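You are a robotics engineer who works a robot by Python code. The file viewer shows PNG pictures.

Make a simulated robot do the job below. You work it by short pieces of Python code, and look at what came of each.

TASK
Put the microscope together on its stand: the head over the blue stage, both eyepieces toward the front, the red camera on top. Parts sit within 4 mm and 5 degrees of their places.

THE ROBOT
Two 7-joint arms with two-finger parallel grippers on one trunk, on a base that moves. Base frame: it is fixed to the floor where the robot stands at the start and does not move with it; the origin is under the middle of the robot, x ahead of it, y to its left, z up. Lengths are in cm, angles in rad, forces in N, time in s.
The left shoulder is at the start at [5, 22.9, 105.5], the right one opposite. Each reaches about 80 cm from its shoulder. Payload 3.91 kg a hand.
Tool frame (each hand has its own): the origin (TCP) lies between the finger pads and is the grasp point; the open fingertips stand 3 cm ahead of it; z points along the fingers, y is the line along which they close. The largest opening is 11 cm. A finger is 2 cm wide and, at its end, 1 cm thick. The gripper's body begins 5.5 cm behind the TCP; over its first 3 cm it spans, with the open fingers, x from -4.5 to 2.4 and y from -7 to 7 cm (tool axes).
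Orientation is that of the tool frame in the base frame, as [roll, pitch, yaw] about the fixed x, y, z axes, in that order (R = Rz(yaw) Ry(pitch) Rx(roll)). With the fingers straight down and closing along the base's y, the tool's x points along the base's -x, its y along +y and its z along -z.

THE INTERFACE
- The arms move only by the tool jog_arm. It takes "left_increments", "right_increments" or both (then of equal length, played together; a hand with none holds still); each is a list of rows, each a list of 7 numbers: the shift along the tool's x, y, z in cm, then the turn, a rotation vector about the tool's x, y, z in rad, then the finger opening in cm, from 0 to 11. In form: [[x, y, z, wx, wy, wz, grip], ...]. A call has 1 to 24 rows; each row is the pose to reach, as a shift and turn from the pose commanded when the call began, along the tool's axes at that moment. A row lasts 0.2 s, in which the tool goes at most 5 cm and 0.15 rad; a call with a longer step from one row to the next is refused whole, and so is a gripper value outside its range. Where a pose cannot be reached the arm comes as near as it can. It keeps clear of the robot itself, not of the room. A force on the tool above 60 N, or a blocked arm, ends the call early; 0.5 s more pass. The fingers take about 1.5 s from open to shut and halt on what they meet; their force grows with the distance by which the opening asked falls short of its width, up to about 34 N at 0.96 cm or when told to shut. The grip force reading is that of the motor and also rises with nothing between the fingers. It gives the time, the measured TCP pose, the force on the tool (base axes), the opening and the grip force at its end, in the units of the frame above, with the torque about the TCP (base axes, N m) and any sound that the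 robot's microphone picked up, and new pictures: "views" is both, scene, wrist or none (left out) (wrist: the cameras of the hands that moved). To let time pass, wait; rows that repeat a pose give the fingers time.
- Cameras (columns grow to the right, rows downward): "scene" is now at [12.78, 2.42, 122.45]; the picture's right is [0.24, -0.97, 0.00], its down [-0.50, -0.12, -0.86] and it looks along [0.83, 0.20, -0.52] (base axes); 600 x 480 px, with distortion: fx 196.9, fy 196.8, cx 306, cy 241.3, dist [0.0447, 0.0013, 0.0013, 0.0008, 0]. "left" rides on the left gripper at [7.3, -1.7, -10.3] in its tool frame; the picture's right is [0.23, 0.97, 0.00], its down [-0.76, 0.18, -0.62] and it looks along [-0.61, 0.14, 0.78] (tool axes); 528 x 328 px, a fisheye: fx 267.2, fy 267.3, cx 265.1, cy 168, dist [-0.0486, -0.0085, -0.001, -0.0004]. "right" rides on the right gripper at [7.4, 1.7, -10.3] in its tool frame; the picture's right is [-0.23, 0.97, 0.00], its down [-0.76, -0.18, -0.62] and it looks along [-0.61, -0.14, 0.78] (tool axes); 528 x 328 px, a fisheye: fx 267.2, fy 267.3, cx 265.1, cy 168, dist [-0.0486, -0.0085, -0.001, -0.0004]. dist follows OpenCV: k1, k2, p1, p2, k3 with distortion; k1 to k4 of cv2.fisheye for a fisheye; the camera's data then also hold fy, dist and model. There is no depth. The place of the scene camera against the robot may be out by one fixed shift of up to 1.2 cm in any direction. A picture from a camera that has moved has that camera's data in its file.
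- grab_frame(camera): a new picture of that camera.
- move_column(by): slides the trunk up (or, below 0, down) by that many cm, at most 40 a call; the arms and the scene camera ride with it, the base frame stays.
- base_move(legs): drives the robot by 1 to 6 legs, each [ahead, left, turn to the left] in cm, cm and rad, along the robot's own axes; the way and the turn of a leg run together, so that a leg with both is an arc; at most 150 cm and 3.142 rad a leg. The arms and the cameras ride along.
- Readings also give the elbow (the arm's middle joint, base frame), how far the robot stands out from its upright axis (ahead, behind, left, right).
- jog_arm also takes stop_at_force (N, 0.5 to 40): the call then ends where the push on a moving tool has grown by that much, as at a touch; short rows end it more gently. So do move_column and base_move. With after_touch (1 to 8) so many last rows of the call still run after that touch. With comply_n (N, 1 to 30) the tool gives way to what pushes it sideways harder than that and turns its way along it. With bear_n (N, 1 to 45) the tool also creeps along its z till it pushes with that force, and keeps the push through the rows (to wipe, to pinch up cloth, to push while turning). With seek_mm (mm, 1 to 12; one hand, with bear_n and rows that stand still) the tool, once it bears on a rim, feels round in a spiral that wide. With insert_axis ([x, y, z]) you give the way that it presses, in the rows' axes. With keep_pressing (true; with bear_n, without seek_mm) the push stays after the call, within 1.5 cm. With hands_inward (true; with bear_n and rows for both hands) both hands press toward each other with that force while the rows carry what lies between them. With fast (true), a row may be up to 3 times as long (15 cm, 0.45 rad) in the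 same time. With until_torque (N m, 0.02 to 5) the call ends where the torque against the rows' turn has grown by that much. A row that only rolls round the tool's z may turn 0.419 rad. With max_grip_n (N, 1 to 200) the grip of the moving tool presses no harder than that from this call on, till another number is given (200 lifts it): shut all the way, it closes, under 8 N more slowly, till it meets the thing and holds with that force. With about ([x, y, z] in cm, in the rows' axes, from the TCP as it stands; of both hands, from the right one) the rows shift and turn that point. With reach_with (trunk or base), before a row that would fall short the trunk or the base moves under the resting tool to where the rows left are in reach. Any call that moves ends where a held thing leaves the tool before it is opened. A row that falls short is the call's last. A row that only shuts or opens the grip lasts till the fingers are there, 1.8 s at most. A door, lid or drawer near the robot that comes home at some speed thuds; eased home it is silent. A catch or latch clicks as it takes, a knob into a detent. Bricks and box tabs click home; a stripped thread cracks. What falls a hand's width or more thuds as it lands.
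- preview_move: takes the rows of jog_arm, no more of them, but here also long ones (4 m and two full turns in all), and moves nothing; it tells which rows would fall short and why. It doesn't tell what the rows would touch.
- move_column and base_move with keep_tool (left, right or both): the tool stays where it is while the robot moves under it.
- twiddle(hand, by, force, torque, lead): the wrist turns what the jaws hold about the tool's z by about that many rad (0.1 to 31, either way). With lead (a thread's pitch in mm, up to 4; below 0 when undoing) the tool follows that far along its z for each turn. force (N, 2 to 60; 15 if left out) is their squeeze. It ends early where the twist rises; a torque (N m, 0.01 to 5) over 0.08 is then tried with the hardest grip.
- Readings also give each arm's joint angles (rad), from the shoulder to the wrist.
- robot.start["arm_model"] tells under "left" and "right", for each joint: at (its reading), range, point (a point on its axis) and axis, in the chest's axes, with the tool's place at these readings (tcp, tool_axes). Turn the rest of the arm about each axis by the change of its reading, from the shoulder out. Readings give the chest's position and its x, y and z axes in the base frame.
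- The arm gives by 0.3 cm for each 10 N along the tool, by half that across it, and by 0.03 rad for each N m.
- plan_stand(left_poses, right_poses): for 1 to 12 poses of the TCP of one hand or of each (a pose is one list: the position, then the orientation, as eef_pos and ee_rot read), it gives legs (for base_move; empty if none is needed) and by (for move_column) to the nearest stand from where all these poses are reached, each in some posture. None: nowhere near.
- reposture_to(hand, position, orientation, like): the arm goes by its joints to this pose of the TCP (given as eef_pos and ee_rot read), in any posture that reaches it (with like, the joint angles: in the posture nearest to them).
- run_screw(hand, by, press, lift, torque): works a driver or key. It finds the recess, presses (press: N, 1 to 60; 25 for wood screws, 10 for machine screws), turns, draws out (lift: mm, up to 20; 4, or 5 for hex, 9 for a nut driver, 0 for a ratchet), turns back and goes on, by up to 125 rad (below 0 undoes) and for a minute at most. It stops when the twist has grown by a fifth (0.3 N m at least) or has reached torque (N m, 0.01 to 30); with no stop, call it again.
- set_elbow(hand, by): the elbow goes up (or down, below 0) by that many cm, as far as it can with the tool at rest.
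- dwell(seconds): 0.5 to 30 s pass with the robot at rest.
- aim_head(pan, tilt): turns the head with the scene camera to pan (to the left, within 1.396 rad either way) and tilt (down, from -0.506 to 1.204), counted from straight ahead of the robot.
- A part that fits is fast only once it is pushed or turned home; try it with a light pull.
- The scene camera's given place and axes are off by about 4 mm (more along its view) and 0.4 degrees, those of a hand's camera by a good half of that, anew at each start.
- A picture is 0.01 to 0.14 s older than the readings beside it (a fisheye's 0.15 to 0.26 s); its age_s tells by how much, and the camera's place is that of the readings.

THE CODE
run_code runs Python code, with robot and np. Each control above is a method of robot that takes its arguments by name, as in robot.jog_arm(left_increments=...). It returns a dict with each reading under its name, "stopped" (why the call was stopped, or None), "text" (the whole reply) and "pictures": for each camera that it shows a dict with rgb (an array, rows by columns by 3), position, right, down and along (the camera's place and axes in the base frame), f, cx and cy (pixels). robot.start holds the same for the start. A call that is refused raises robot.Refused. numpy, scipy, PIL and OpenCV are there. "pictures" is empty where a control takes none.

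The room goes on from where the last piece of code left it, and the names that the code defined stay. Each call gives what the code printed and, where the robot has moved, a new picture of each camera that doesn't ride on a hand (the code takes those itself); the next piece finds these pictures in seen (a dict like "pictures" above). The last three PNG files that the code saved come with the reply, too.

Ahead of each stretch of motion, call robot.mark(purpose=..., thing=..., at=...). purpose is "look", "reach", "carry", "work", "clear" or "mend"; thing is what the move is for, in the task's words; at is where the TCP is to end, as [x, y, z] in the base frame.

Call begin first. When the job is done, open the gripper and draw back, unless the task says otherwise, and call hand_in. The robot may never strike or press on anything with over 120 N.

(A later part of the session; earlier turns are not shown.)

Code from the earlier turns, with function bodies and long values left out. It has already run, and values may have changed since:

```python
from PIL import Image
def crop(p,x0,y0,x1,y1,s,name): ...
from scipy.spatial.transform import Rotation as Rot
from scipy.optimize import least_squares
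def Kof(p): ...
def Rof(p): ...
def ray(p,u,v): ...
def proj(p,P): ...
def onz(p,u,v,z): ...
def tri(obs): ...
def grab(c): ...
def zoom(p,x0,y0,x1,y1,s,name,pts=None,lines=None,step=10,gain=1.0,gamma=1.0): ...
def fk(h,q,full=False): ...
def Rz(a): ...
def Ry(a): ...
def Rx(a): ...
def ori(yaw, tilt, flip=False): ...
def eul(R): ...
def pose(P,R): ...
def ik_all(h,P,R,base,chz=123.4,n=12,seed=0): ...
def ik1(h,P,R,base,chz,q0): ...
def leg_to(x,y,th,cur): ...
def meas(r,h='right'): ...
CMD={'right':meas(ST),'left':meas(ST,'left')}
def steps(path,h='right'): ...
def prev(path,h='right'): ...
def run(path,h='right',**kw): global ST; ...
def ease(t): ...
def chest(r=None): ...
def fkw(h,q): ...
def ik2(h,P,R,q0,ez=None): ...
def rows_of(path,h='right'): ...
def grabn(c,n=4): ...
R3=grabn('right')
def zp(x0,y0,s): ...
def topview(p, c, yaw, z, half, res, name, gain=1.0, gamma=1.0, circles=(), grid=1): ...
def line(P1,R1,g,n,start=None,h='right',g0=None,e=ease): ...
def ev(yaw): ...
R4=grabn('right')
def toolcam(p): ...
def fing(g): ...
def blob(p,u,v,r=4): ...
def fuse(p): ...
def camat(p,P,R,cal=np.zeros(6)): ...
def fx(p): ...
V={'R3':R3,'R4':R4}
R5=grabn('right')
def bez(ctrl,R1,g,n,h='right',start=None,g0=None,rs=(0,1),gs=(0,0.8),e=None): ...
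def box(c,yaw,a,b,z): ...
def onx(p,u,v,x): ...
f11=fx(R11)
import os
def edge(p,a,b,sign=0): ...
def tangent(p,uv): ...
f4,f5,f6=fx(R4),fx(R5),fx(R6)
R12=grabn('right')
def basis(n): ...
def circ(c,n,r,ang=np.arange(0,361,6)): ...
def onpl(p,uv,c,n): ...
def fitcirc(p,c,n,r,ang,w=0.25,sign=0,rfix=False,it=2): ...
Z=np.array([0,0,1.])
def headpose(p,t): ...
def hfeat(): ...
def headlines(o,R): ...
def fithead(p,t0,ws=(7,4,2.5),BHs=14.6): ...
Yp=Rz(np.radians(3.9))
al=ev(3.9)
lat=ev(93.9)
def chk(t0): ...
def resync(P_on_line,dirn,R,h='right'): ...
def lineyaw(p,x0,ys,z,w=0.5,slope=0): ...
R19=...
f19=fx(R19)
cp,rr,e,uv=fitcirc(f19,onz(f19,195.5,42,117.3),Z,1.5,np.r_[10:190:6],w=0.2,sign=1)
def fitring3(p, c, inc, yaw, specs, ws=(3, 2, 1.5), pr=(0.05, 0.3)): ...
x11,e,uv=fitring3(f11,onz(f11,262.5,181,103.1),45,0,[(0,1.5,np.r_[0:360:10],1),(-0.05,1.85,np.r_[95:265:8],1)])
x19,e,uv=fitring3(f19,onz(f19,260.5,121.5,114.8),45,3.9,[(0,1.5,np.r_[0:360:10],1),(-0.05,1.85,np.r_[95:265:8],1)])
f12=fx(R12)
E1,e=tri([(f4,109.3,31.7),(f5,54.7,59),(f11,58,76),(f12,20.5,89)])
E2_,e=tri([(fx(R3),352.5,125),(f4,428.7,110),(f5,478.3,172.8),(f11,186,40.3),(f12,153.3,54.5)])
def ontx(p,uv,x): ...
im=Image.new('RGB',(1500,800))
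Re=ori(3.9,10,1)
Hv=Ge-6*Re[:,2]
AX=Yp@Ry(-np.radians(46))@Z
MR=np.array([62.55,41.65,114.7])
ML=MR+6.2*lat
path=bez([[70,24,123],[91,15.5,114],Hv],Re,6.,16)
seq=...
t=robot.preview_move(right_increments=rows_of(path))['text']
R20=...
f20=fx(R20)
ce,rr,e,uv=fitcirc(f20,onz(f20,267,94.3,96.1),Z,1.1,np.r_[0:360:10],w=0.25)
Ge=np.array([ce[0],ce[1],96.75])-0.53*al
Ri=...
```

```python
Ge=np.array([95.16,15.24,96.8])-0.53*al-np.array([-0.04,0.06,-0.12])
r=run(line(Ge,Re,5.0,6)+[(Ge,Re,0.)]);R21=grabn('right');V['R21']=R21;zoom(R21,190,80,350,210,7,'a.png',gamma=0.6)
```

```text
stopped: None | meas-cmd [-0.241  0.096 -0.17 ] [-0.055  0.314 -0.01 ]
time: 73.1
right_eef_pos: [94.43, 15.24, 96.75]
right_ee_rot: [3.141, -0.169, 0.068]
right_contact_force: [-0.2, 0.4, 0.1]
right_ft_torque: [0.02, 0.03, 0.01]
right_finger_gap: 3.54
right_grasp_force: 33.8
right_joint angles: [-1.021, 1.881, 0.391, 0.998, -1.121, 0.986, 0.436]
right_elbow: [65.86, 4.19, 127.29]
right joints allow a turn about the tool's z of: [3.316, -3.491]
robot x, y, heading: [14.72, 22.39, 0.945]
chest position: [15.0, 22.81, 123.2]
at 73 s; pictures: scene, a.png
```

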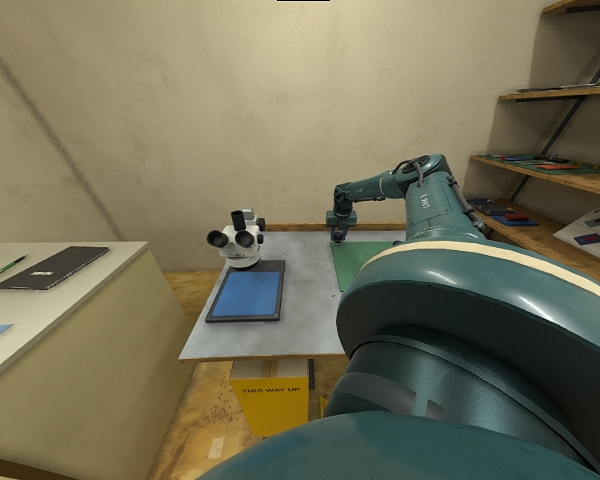

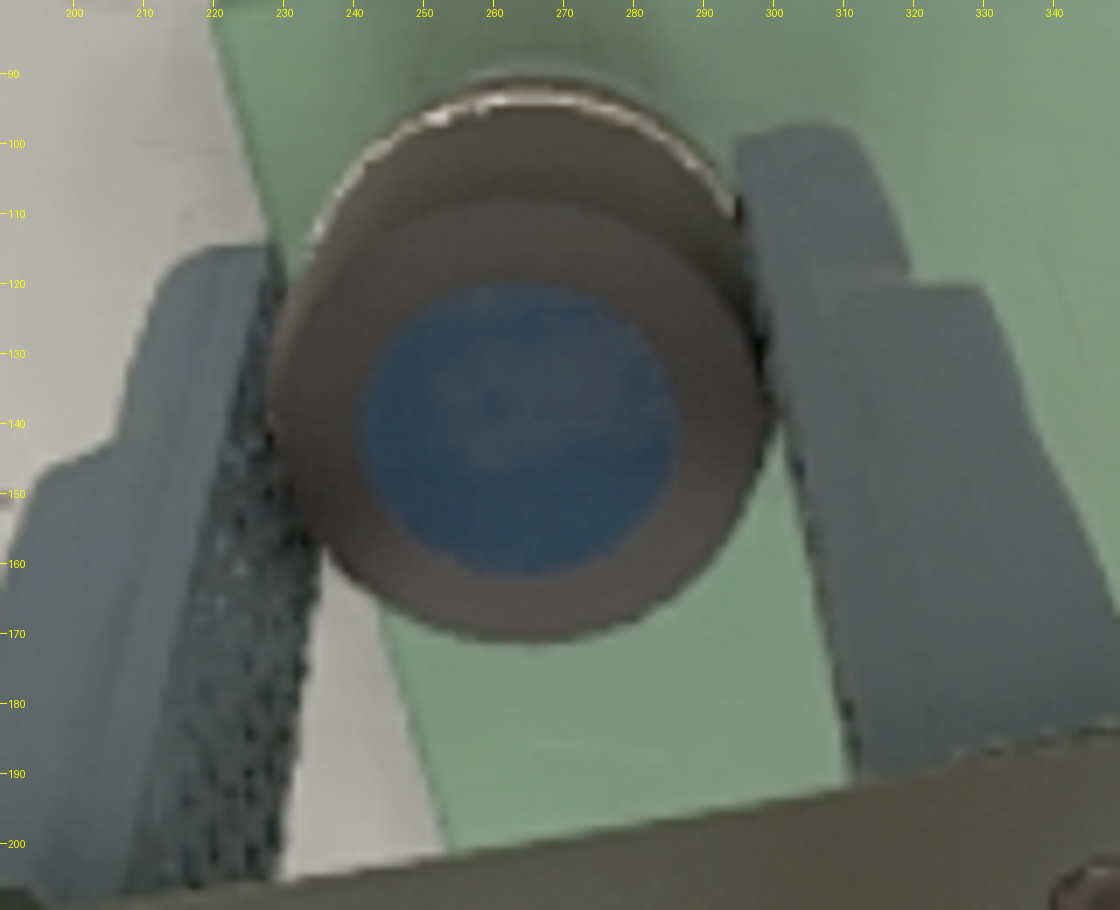

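```python
def inhand(p,uv0,z0,r0,ang=np.r_[0:360:10]):
    f=fx(p);P,Q=fuse(p);c,rr,e,uv=fitcirc(f,onz(f,*uv0,z0),Z,r0,ang,w=0.2)
    c=f['position']+(c-f['position'])*r0/rr;print('top',c,rr,e,'rel',Yp.T@(c-P));return Q.T@(c-P),Q.T@Z
eT,eA=inhand(R21,(263.7,140.5),96.2,1.1)
def target(M,d,roll,eT,eA,L=5.6,ax=None):
    ax=AX if ax is None else ax
    R=Rot.from_rotvec(AX*np.radians(roll)).as_matrix()@ori(3.9,56,1)
    R=Rot.align_vectors([ax],[R@eA])[0].as_matrix()@R
    return M+(d+L)*ax-R@eT,R
pre,Ri=target(ML,1.5,90,eT,eA);print(pre)
Pc,Rc=CMD['right']
path=bez([Pc+[-1,0,14],[62,20,119],pre+[-2,-8,1.5],pre],Ri,0.,22,rs=(0.15,0.92))
tips=np.array([P+R@(eT-5.6*eA) for P,R,g in path]);print(np.c_[tips,(tips-ML)@AX][[0,1,2,3,4,13,14,15,16,17,18,19,20,21]])
t=robot.preview_move(right_increments=rows_of(path))['text'];print(t,steps(path))
if t.startswith('every') and steps(path)[0]<5 and steps(path)[1]<0.15:
    robot.mark(purpose='carry',thing='first eyepiece',at=(pre-4*AX).tolist())
    r=run(path);R22=grabn('right');S22=grabn('scene');V['R22']=R22
    zoom(R22,0,0,528,328,2.5,'a.png',step=20,gamma=0.7);zoom(S22,165,180,285,290,9,'b.png',gamma=0.7)
```

```text
top [95.125 15.233 96.365] 1.115234392723855 0.006507884064813174 rel [ 0.63  -0.055 -0.484]
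[ 56.691  46.834 119.928]
[[ 95.302  15.131  91.212 -38.524]
 [ 95.113  15.15   92.268 -37.655]
 [ 94.567  15.229  93.879 -36.149]
 [ 93.569  15.364  95.86  -34.063]
 [ 92.029  15.632  98.009 -31.478]
 [ 66.802  30.139 113.525  -3.305]
 [ 64.604  33.135 114.443  -1.236]
 [ 62.875  36.222 115.144   0.341]
 [ 61.665  39.257 115.622   1.393]
 [ 60.975  42.071 115.888   1.935]
 [ 60.738  44.48  115.971   2.045]
 [ 60.811  46.321 115.93    1.874]
 [ 60.971  47.403 115.805   1.619]
 [ 61.052  47.762 115.742   1.5  ]]
every row is in reach (np.float64(4.224604628318257), 0.1268877948525104)
stopped: None | meas-cmd [ 0.139  0.176 -0.138] [ 0.035  0.05  -0.107]
time: 77.9
right_eef_pos: [56.83, 47.01, 119.79]
right_ee_rot: [2.333, -0.118, 1.759]
right_contact_force: [0.3, 0.3, -1.5]
right_ft_torque: [-0.02, 0.02, -0.01]
right_finger_gap: 3.54
right_grasp_force: 35.0
right_joint angles: [-0.798, 2.536, 1.091, 2.178, -1.768, 1.63, 0.665]
right_elbow: [61.01, 19.84, 140.84]
right joints allow a turn about the tool's z of: [2.269, -3.665]
robot x, y, heading: [14.72, 22.38, 0.945]
chest position: [15.0, 22.81, 123.21]
at 78 s; pictures: scene, a.png, b.png
```

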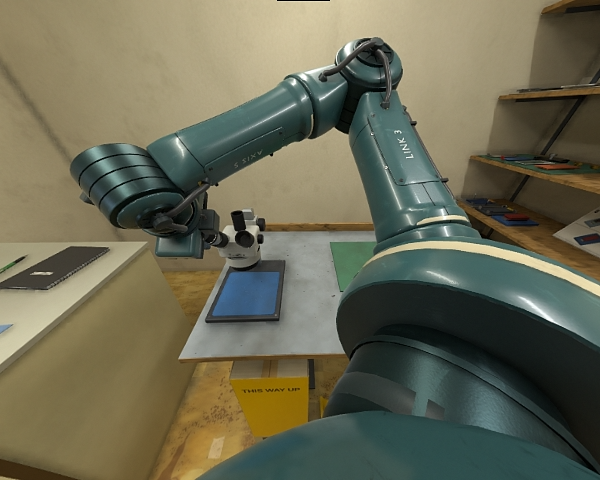

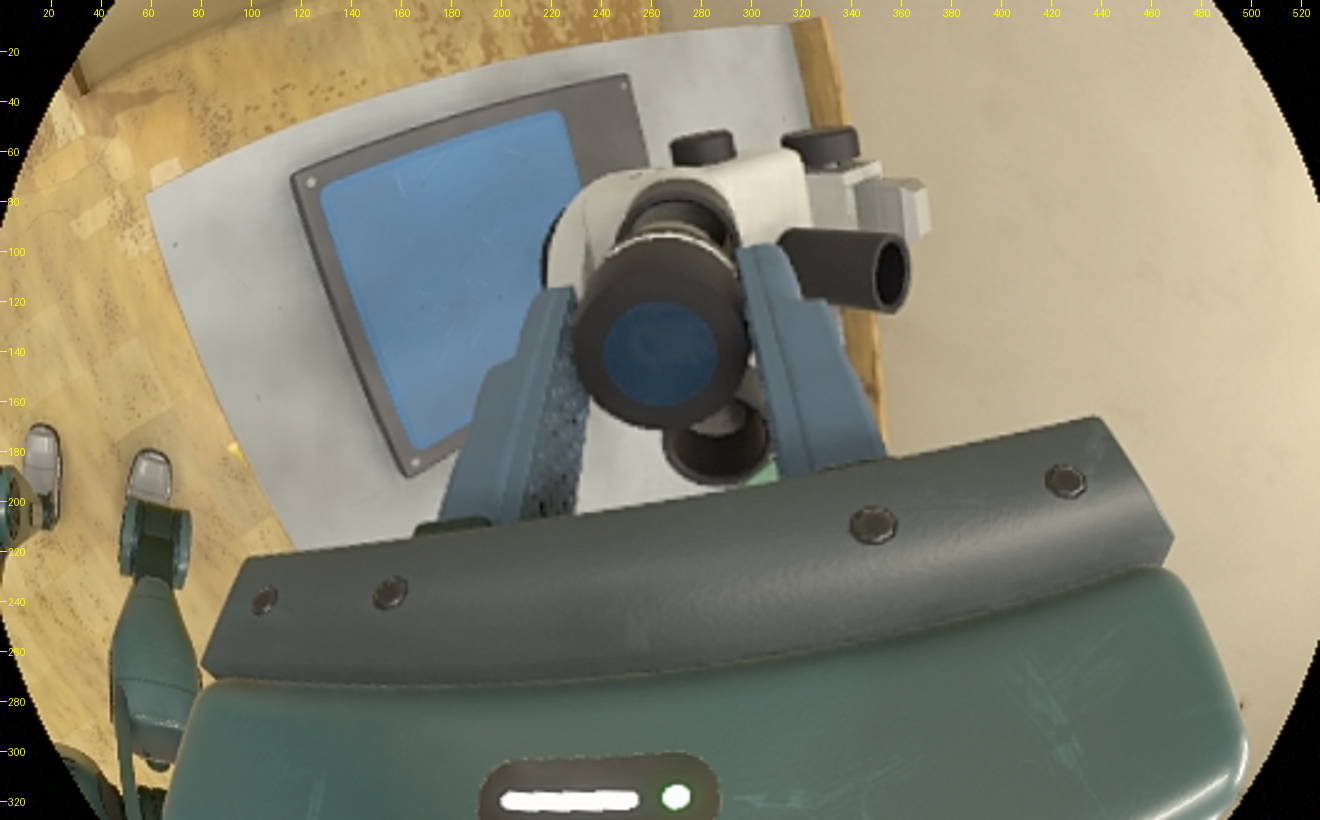

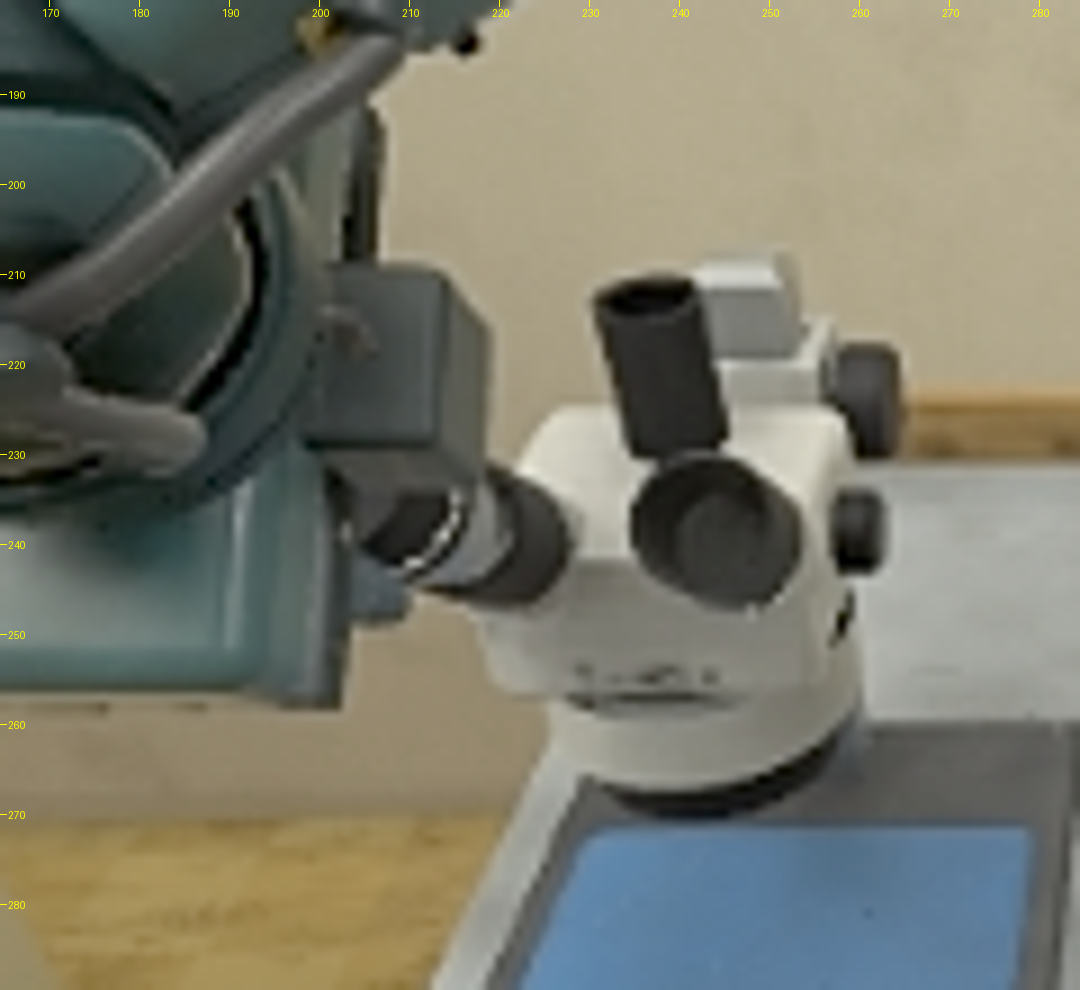

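```python
PH=np.array([70.5,45.24,117.15]);PA=Yp@Ry(-np.radians(1))@Z
UP=np.cross(lat,AX);print(UP,basis(AX))
def fitset(p,specs,ws=(4,2.5,1.5),d0=np.zeros(3),prior=1.0):
    f=fx(p);x=np.array(d0,float)
    for w in ws:
        E=[]
        for c,n_,r,ang,sg in specs:
            A=circ(c,n_,r,ang);a=proj(f,A+x);t=proj(f,circ(c,n_,r,ang+1)+x)-a
            n=np.stack([t[:,1],-t[:,0]],1);n/=np.linalg.norm(n,axis=1)[:,None]
            n*=np.sign(((proj(f,circ(c,n_,r+.1,ang)+x)-a)*n).sum(1))[:,None]
            E.append((A,np.array([edge(p,u-w*m,u+w*m,sg) for u,m in zip(a,n)]),n))
        s=least_squares(lambda x:np.concatenate([((proj(f,A+x)-e)*n).sum(1) for A,e,n in E]+[prior*x]),x,loss='cauchy',f_scale=0.4);x=s.x
    return x,np.median(np.abs(s.fun)),np.vstack([e for A,e,n in E])
f22=fx(R22);P22,Q22=fuse(R22)
top=P22+Q22@eT;ax=Q22@eA;tip=top-5.6*ax
print('tip rel ML (up,lat,ax)',[(tip-ML)@v for v in(UP,lat,AX)],np.degrees([ax@UP,ax@lat]))
L_=[circ(ML,AX,1.85),circ(ML,AX,1.55),circ(MR,AX,1.85),circ(PH,PA,1.5),circ(tip,ax,1.5)]
zoom(R22,220,55,380,205,7,'a.png',gamma=0.5,lines=[proj(f22,l) for l in L_])
zoom(R22,235,60,305,110,16,'b.png',gamma=0.5,step=5)
```

```text
[0.693 0.047 0.719] (array([ 0.696, -0.05 ,  0.716]), array([-0.   ,  0.998,  0.07 ]), array([-0.718, -0.049,  0.695]))
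tip rel ML (up,lat,ax) [np.float64(0.05290490850963023), np.float64(0.10847487222427538), np.float64(1.2648755262833937)] [0.146 0.088]
at 78 s; pictures: a.png, b.png
```

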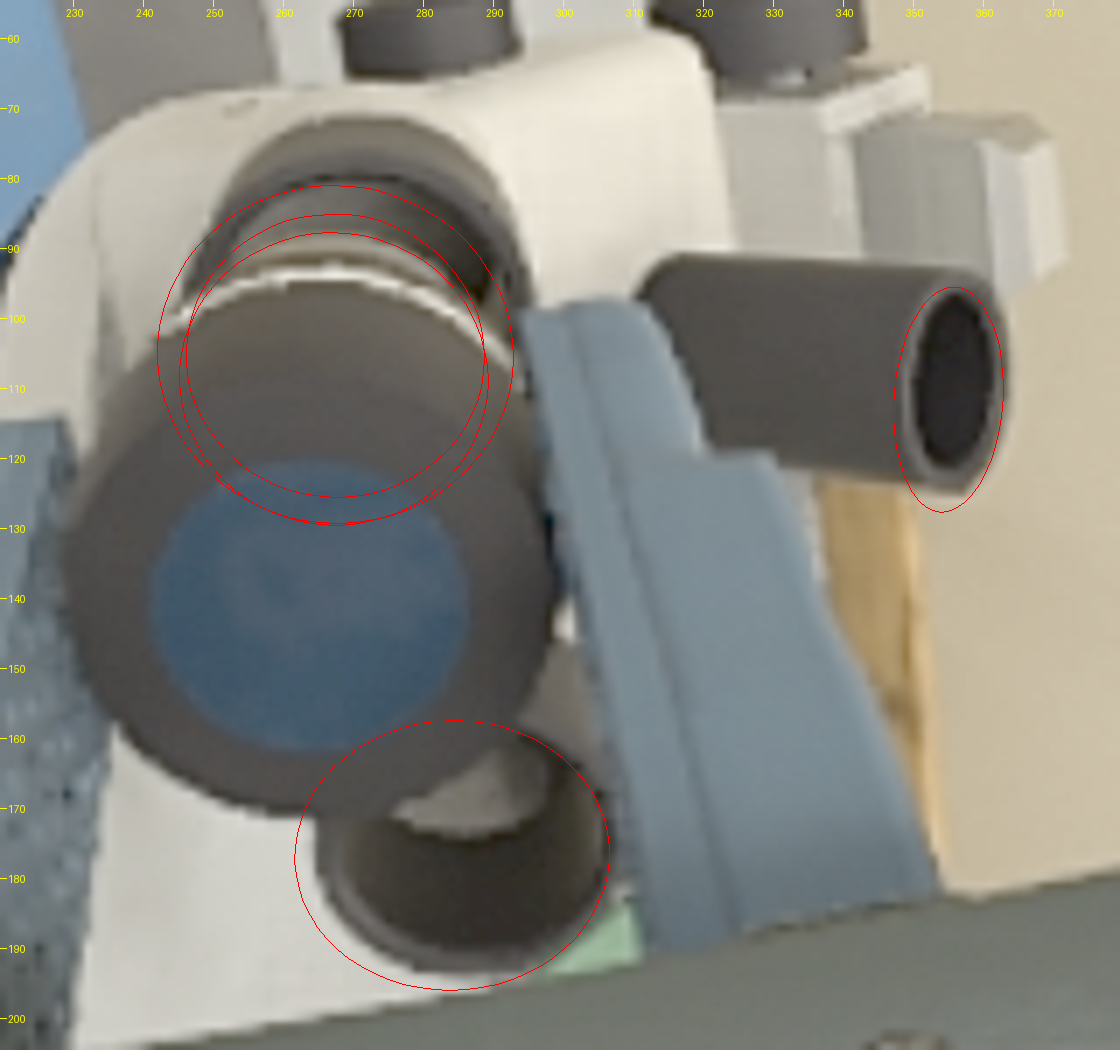

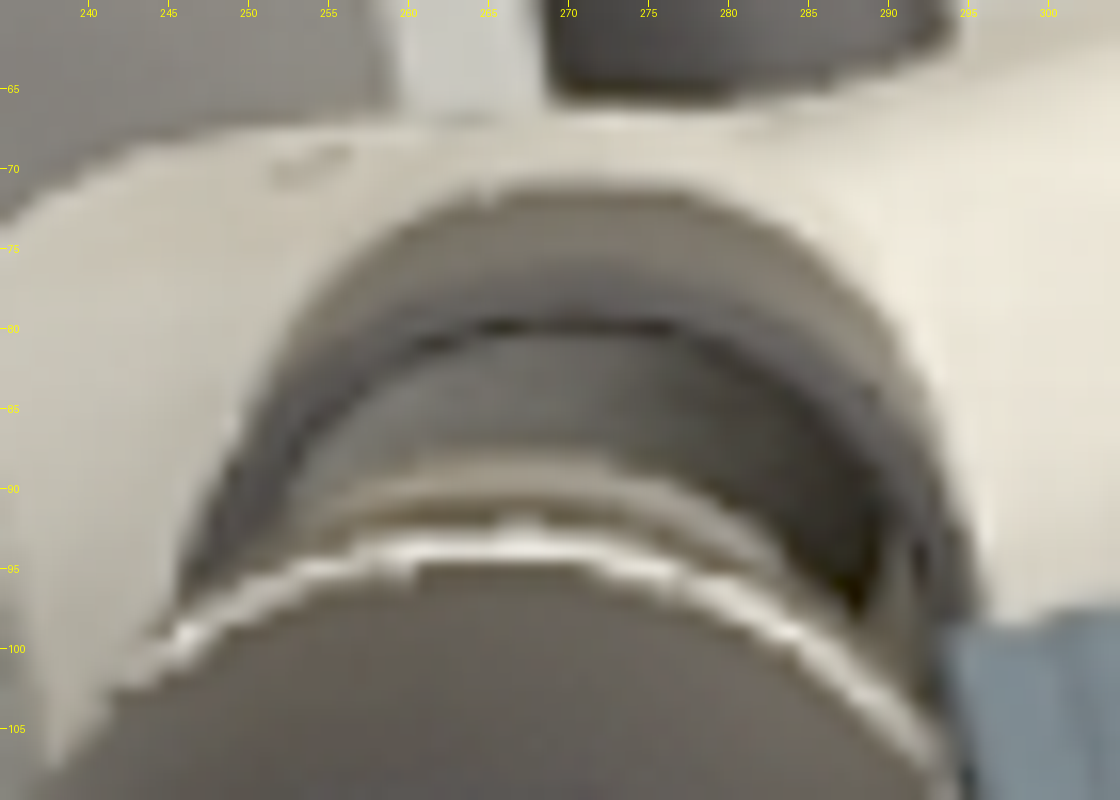

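```python
b=zp(235,60,16)
def radial(f,uv,c,n): return np.array([np.linalg.norm(onpl(f,u,c,n)-c) for u in uv])
def raydist(f,uv,c,n):
    out=[]
    for u in uv:
        o,d=ray(f,*u);m=np.cross(d,n);out.append(abs((c-o)@m)/np.linalg.norm(m))
    return np.array(out)
def edges_on(p,c,n_,r,ang,w,sg):
    f=fx(p);a=proj(f,circ(c,n_,r,ang));t=proj(f,circ(c,n_,r,ang+1))-a
    n=np.stack([t[:,1],-t[:,0]],1);n/=np.linalg.norm(n,axis=1)[:,None];n*=np.sign(((proj(f,circ(c,n_,r+.1,ang))-a)*n).sum(1))[:,None]
    return np.array([edge(p,u-w*m,u+w*m,sg) for u,m in zip(a,n)])
d0=0.3*lat+0.25*UP
uvL=[b(*q) for q in[(590,325),(430,342),(335,408),(292,470),(730,350),(840,425),(905,503),(925,560)]]
uvR=edges_on(R22,MR+d0,AX,1.85,np.r_[190:345:8],2.5,1)
uvP=edges_on(R22,PH+d0,PA,1.5,np.r_[-80:81:10],2.5,1)
uvS=[edge(R22,(243,93),(249,95)),edge(R22,(292,95),(299,94))]
uvB=edges_on(R22,ML+d0-2.8*AX,AX,1.85,np.r_[40:135:8],3,1)
for useP in (0,1):
    def res(x):
        d=x[0]*UP+x[1]*lat+x[2]*AX
        return np.r_[radial(f22,uvL,ML+d,AX)-x[3],radial(f22,uvR,MR+d,AX)-1.85,useP*(radial(f22,uvP,PH+d,PA)-1.5)*.5,raydist(f22,uvS,ML+d,AX)-1.85,radial(f22,uvB,ML+d-x[4]*AX,AX)-1.85]
    s=least_squares(res,[.2,.3,0,1.6,2.8],loss='cauchy',f_scale=0.03);print(s.x,np.median(np.abs(s.fun)))
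    if not useP: xs=s.x
d=xs[0]*UP+xs[1]*lat+xs[2]*AX
zoom(R22,220,55,380,205,7,'a.png',gamma=0.5,lines=[proj(f22,l+d) for l in L_[:4]],pts=np.vstack([uvR,uvP,uvS,uvB]))
```

```text
[0.285 0.28  0.224 1.672 3.318] 0.012276235619607334
[ 0.191  0.102 -0.104  1.798  4.385] 0.032059270710269594
at 78 s; pictures: a.png
```

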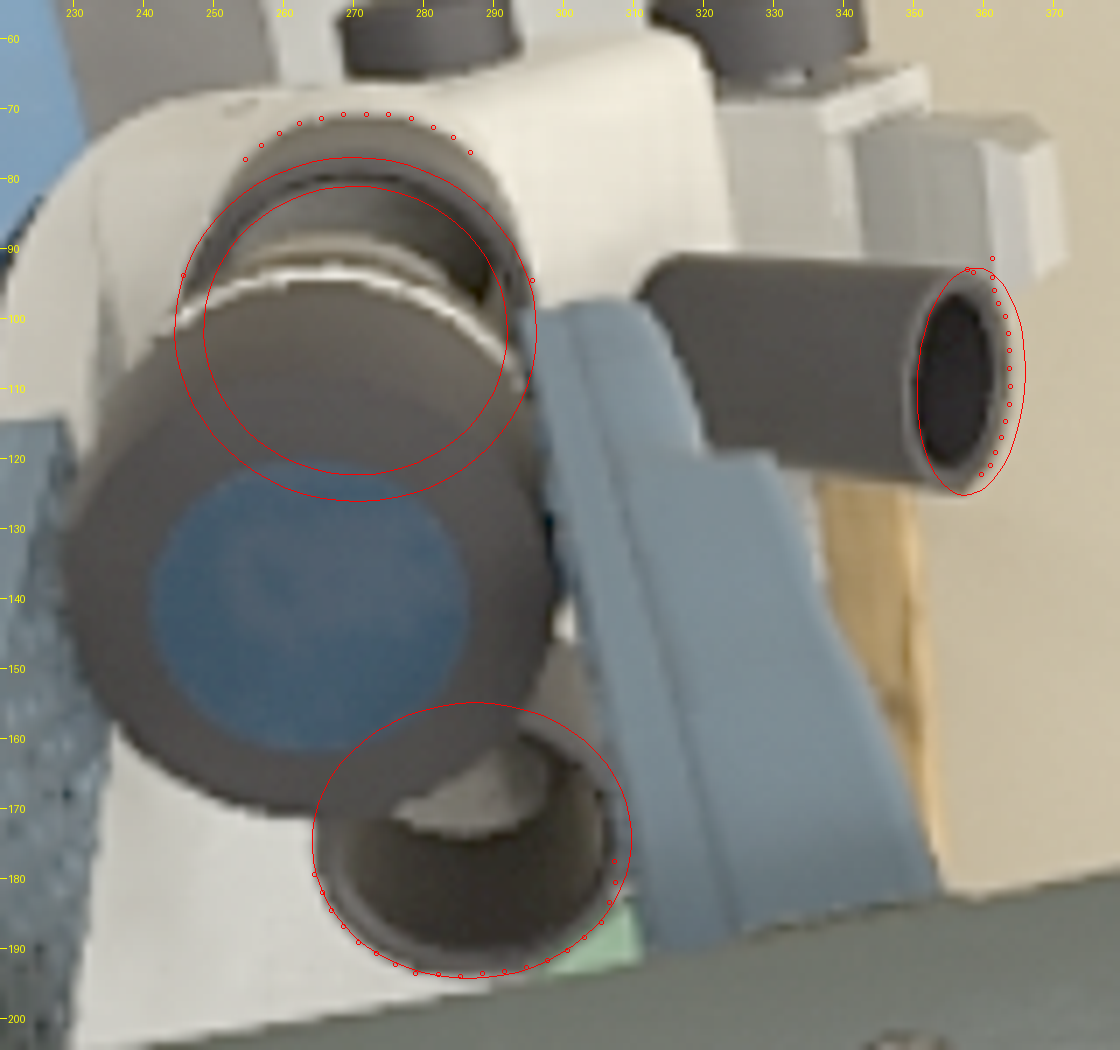

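```python
Pc,Rc=CMD['right'];Pm=Pc+0.2*UP+0.2*lat-0.95*AX
r=run(line(Pm,Rc,0.,4),stop_at_force=3);R23=grabn('right');V['R23']=R23
zoom(R23,235,60,305,110,16,'b.png',gamma=0.5,step=5)
P,Q=fuse(R23);tip=P+Q@(eT-5.6*eA);print([(tip-ML)@v for v in(UP,lat,AX)])
zoom(R23,220,55,380,205,7,'a.png',gamma=0.5,lines=[proj(fx(R23),circ(tip-0.25*AX+o_,AX,r_)) for o_,r_ in [(0,1.82),(-6.2*lat,1.82),(-3.2*AX,1.82)]])
```

```text
stopped: None | meas-cmd [ 0.063  0.141 -0.012] [ 0.035  0.05  -0.107]
time: 79.2
right_eef_pos: [57.56, 47.23, 119.4]
right_ee_rot: [2.333, -0.118, 1.759]
right_contact_force: [0.3, 0.1, -0.3]
right_ft_torque: [-0.01, -0.01, -0.01]
right_finger_gap: 3.54
right_grasp_force: 34.4
right_joint angles: [-0.805, 2.525, 1.072, 2.168, -1.791, 1.613, 0.653]
right_elbow: [61.11, 19.57, 140.9]
right joints allow a turn about the tool's z of: [2.443, -3.665]
robot x, y, heading: [14.72, 22.39, 0.945]
chest position: [15.01, 22.8, 123.21]
[np.float64(0.28119858119140756), np.float64(0.3292769517863282), np.float64(0.4138962440402965)]
at 79 s; pictures: scene, b.png, a.png
```

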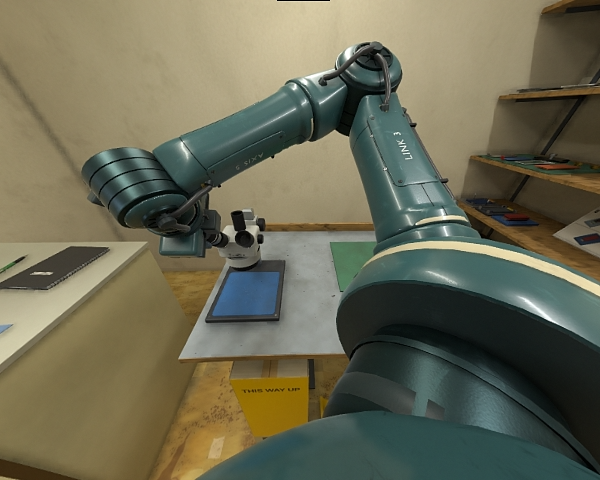

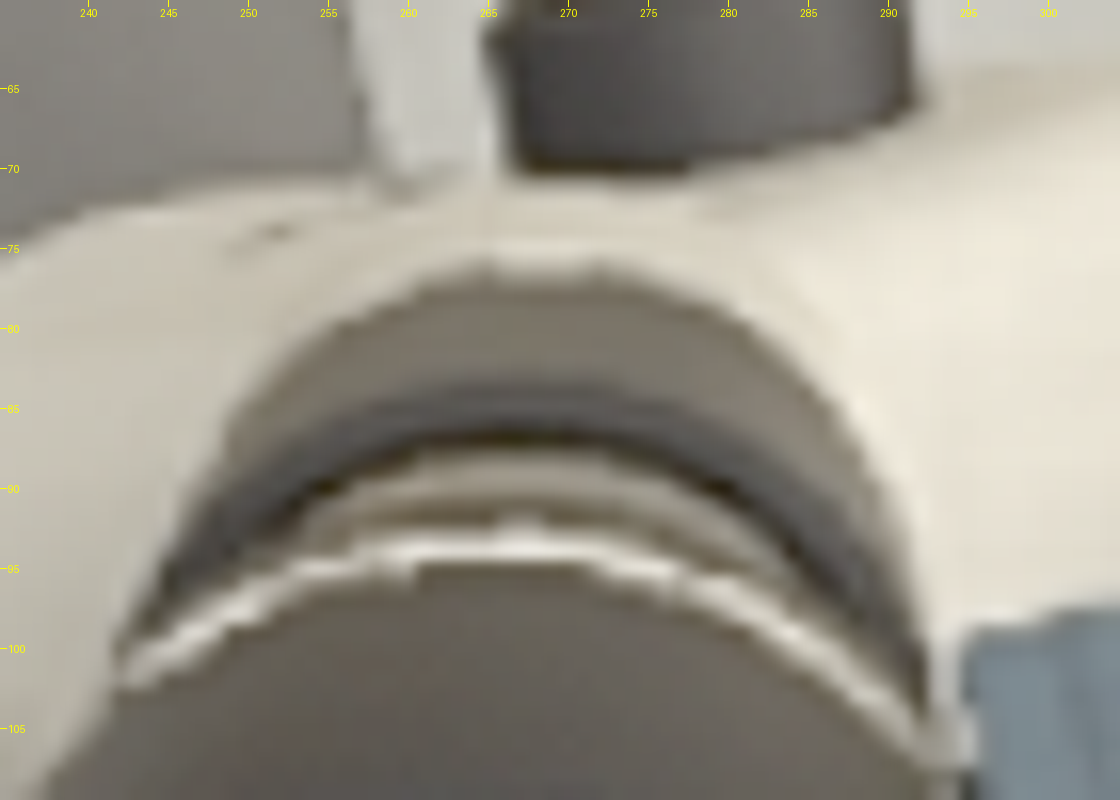

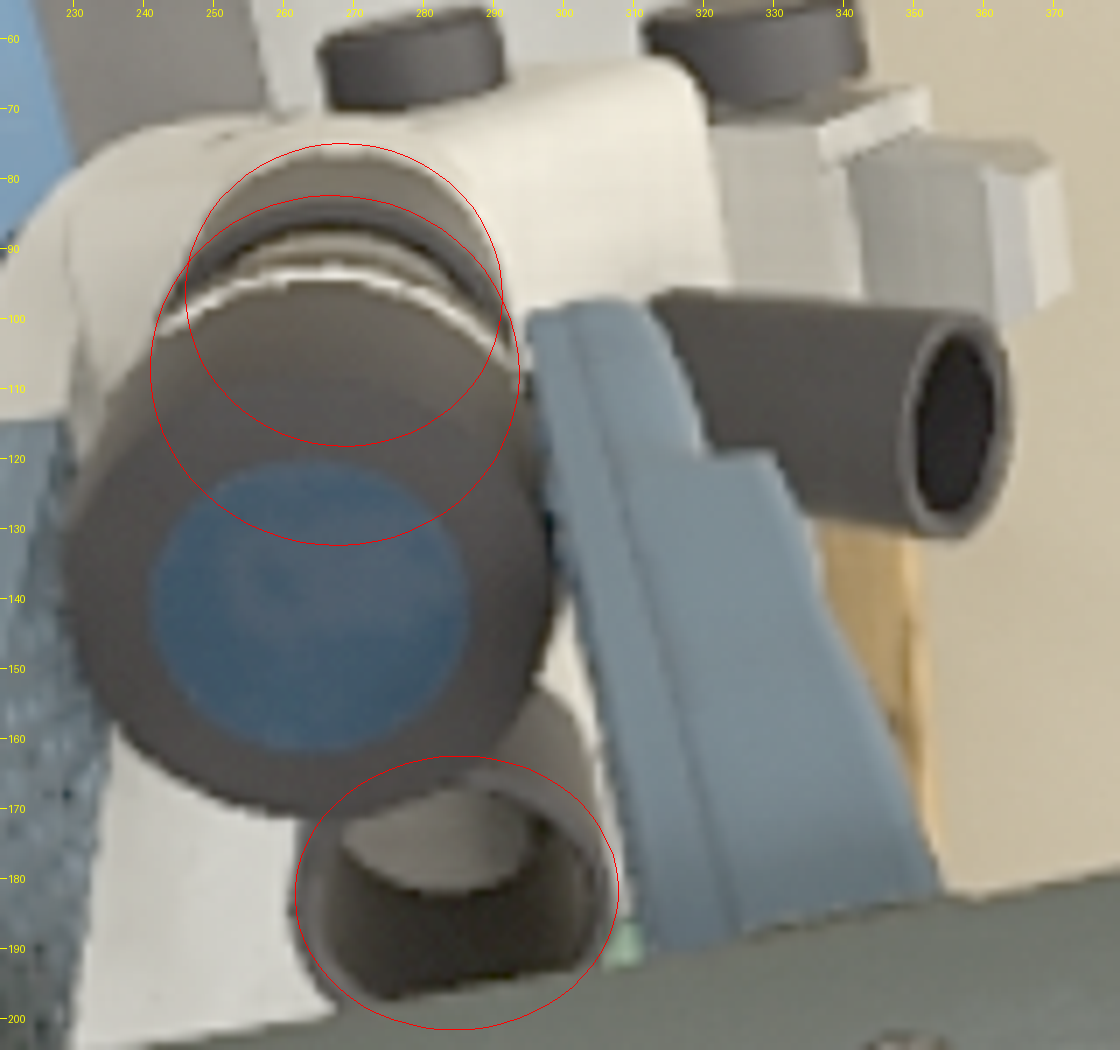

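```python
Pc,Rc=CMD['right']
ds=[0.15,0.3,0.45,0.6,0.8,1.05,1.3,1.55,1.8,2.05,2.3]+list(2.3+0.13*np.arange(1,13))
path=[(Pc-0.05*lat*min(1,d/0.3)-d*AX,Rc,0.) for d in ds]
robot.mark(purpose='work',thing='first eyepiece',at=(Pc-2.8*AX).tolist())
r=run(path,stop_at_force=9)
if r['stopped']: resync(path[-1][0],AX,Rc)
R24=grabn('right');S24=grabn('scene');V['R24']=R24
P,Q=fuse(R24);tip=P+Q@(eT-5.6*eA);print([(tip-ML)@v for v in(UP,lat,AX)])
zoom(R24,220,55,380,205,7,'a.png',gamma=0.5);zoom(S24,165,180,285,290,9,'b.png',gamma=0.7)
```

```text
stopped: stopped in row 19 (right hand): the force on the tool changed by as much as was asked; the commanded pose now lies on the row's line, as far along as the tool got | meas-cmd [-0.771  0.072  0.989] [ 0.045 -0.006 -0.114]
time: 83.4
right_eef_pos: [59.5, 47.3, 117.72]
right_ee_rot: [2.332, -0.118, 1.759]
right_contact_force: [-2.8, -0.8, 2.3]
right_ft_torque: [-0.04, -0.02, -0.05]
right_finger_gap: 3.54
right_grasp_force: 33.8
right_joint angles: [-0.831, 2.498, 1.018, 2.161, -1.857, 1.571, 0.642]
right_elbow: [62.06, 19.41, 140.17]
right joints allow a turn about the tool's z of: [2.443, -3.665]
robot x, y, heading: [14.72, 22.39, 0.945]
chest position: [14.82, 22.82, 123.3]
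stopped in row 19 (right hand): the force on the tool changed by as much as was asked; the commanded pose now lies on the row's line, as far along as the tool got
[np.float64(0.3380094829582103), np.float64(0.2263046449303208), np.float64(-2.1207146666118684)]
at 83 s; pictures: scene, a.png, b.png
```

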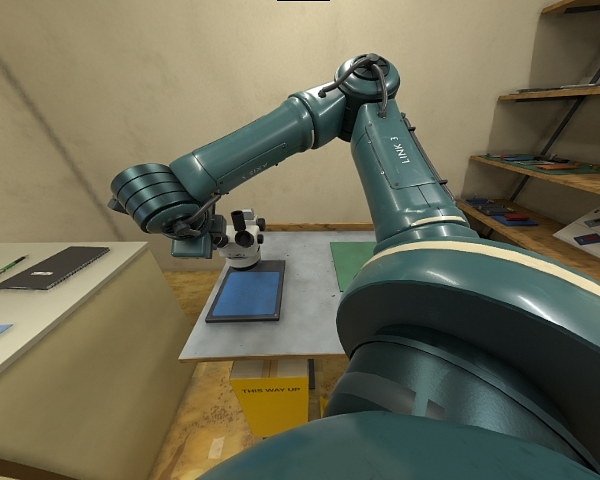

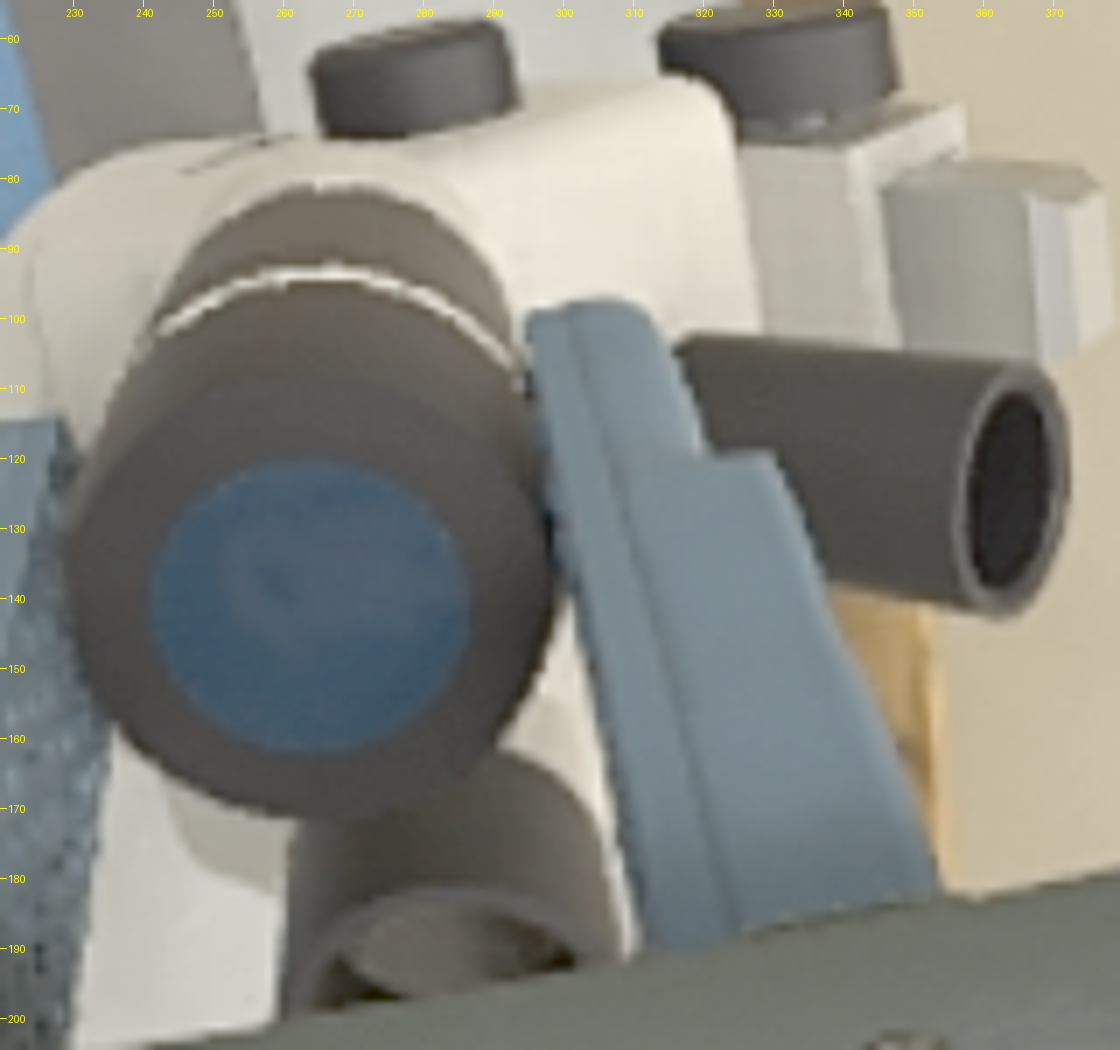

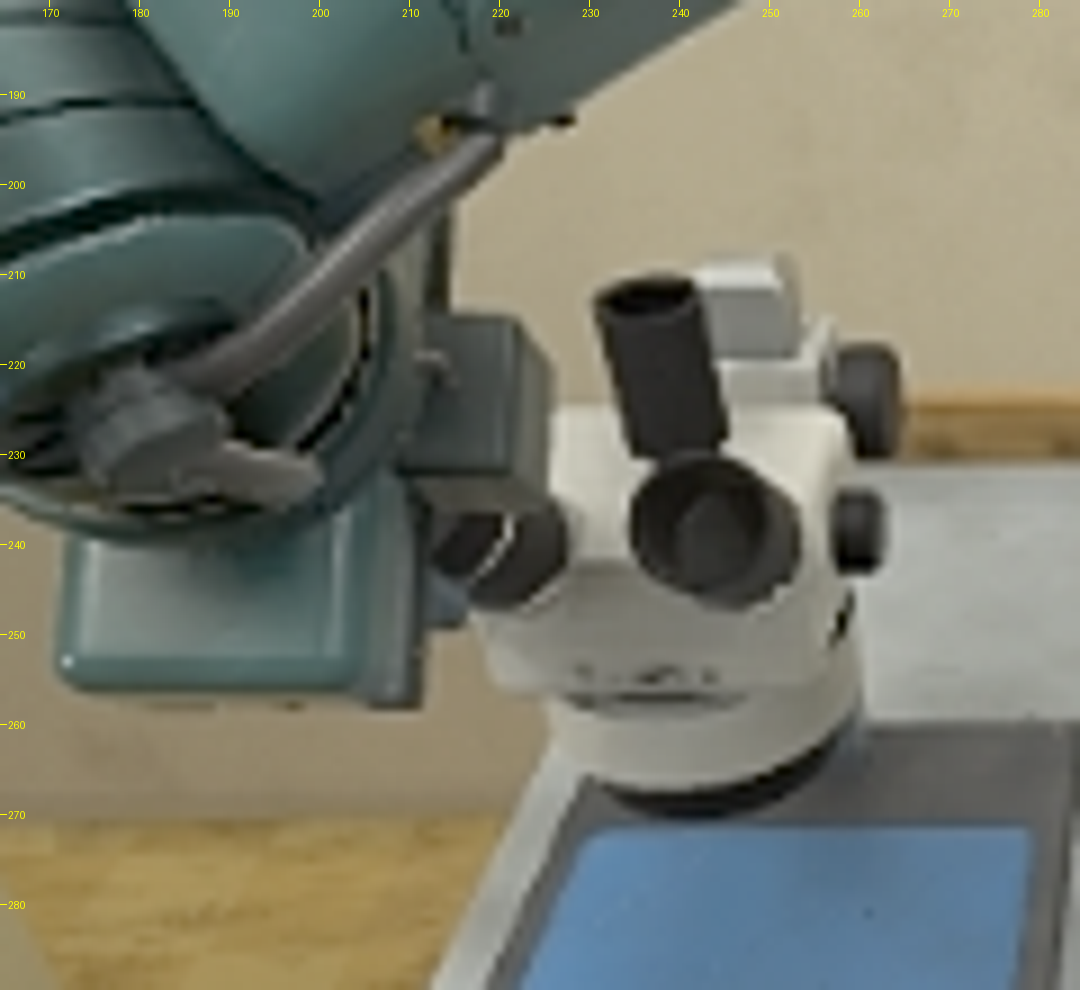

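```python
Ps,Rc=CMD['right']
path=[(Ps+d*AX,Rc,0.) for d in (0.15,0.3,0.45)]
r=run(path,stop_at_force=8)
if r['stopped']: resync(path[-1][0],AX,Rc)
R25=grabn('right');P,Q=fuse(R25);tip=P+Q@(eT-5.6*eA);print([(tip-ML)@v for v in(UP,lat,AX)])
zoom(R25,220,55,380,205,7,'a.png',gamma=0.5)
```

```text
stopped: None | meas-cmd [0.07  0.184 0.017] [ 0.035  0.05  -0.107]
time: 84.4
right_eef_pos: [59.13, 47.33, 117.92]
right_ee_rot: [2.333, -0.118, 1.759]
right_contact_force: [0.7, 0.2, -0.4]
right_ft_torque: [0.01, 0.01, -0.02]
right_finger_gap: 3.54
right_grasp_force: 34.2
right_joint angles: [-0.826, 2.503, 1.023, 2.164, -1.847, 1.574, 0.646]
right_elbow: [62.02, 19.27, 140.12]
right joints allow a turn about the tool's z of: [2.443, -3.665]
robot x, y, heading: [14.72, 22.38, 0.945]
chest position: [14.95, 22.71, 123.29]
[np.float64(0.25431180351363375), np.float64(0.3265759354983965), np.float64(-1.7110093081020394)]
at 84 s; pictures: scene, a.png
```

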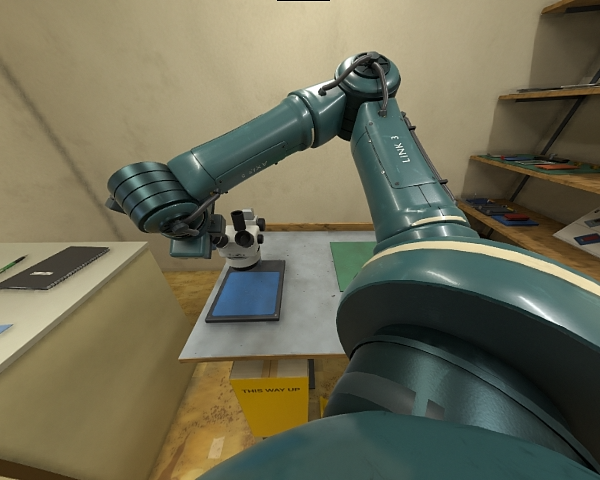

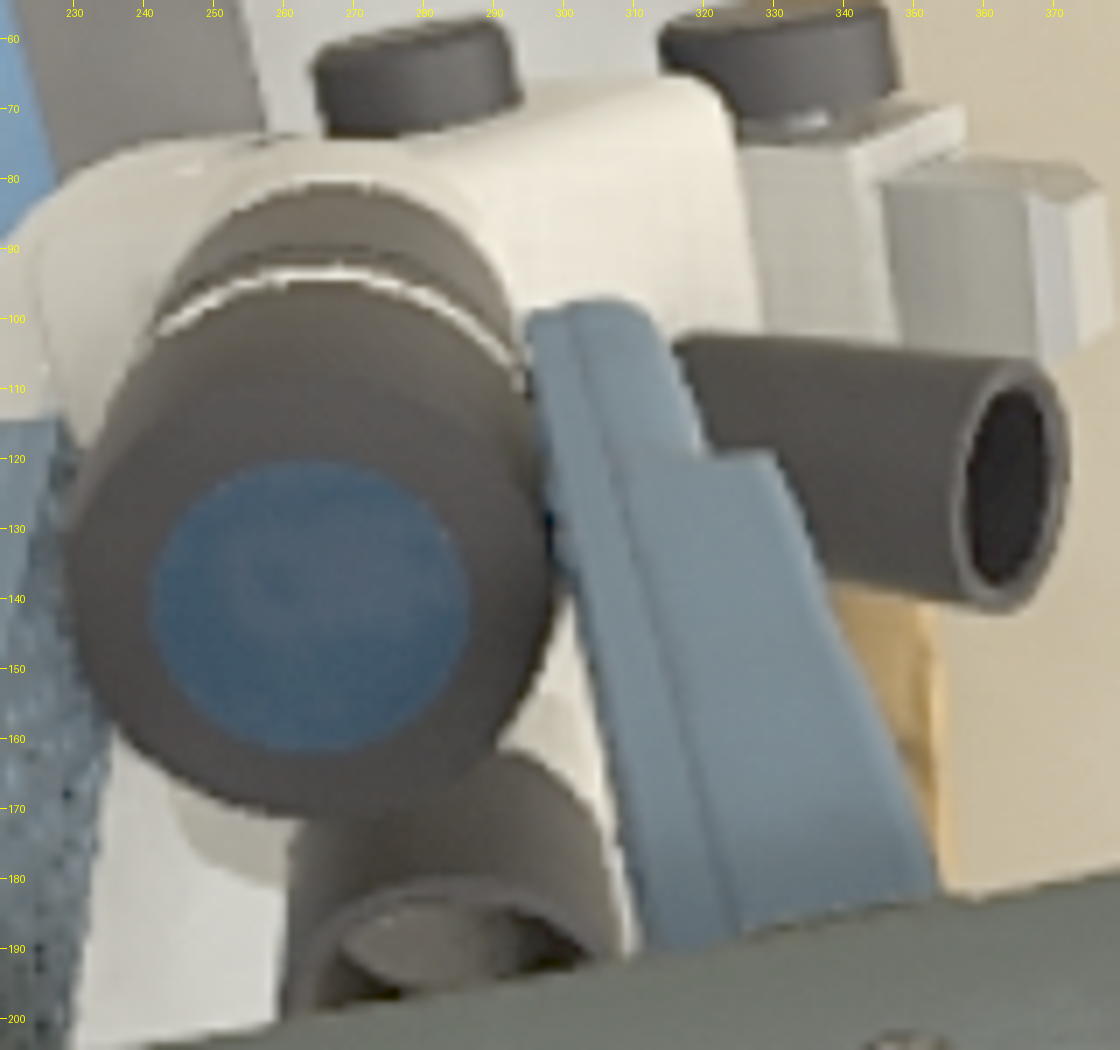

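```python
Pc,Rc=CMD['right']
path=[(Pc-d*AX,Rc,0.) for d in 0.14*np.arange(1,14)]
r=run(path,stop_at_force=17)
if r['stopped']: resync(path[-1][0],AX,Rc)
R26=grabn('right');S26=grabn('scene');P,Q=fuse(R26);tip=P+Q@(eT-5.6*eA);print([(tip-ML)@v for v in(UP,lat,AX)])
zoom(R26,220,55,380,205,7,'a.png',gamma=0.5);zoom(S26,165,180,285,290,9,'b.png',gamma=0.7)
```

```text
stopped: stopped in row 11 (right hand): the force on the tool changed by as much as was asked; the commanded pose now lies on the row's line, as far along as the tool got | meas-cmd [-1.047  0.085  0.882] [ 0.091  0.061 -0.05 ]
time: 87.1
right_eef_pos: [59.32, 47.32, 117.52]
right_ee_rot: [2.333, -0.119, 1.76]
right_contact_force: [-3.7, 0.6, 2.1]
right_ft_torque: [0.01, -0.04, -0.03]
right_finger_gap: 3.54
right_grasp_force: 34.4
right_joint angles: [-0.826, 2.501, 1.011, 2.161, -1.857, 1.562, 0.644]
right_elbow: [62.02, 19.27, 140.12]
right joints allow a turn about the tool's z of: [2.443, -3.665]
robot x, y, heading: [14.73, 22.39, 0.945]
chest position: [14.9, 22.86, 123.32]
stopped in row 11 (right hand): the force on the tool changed by as much as was asked; the commanded pose now lies on the row's line, as far along as the tool got
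[np.float64(0.2210696291605469), np.float64(0.3598187006117814), np.float64(-2.1106419443286213)]
at 87 s; pictures: scene, a.png, b.png
```

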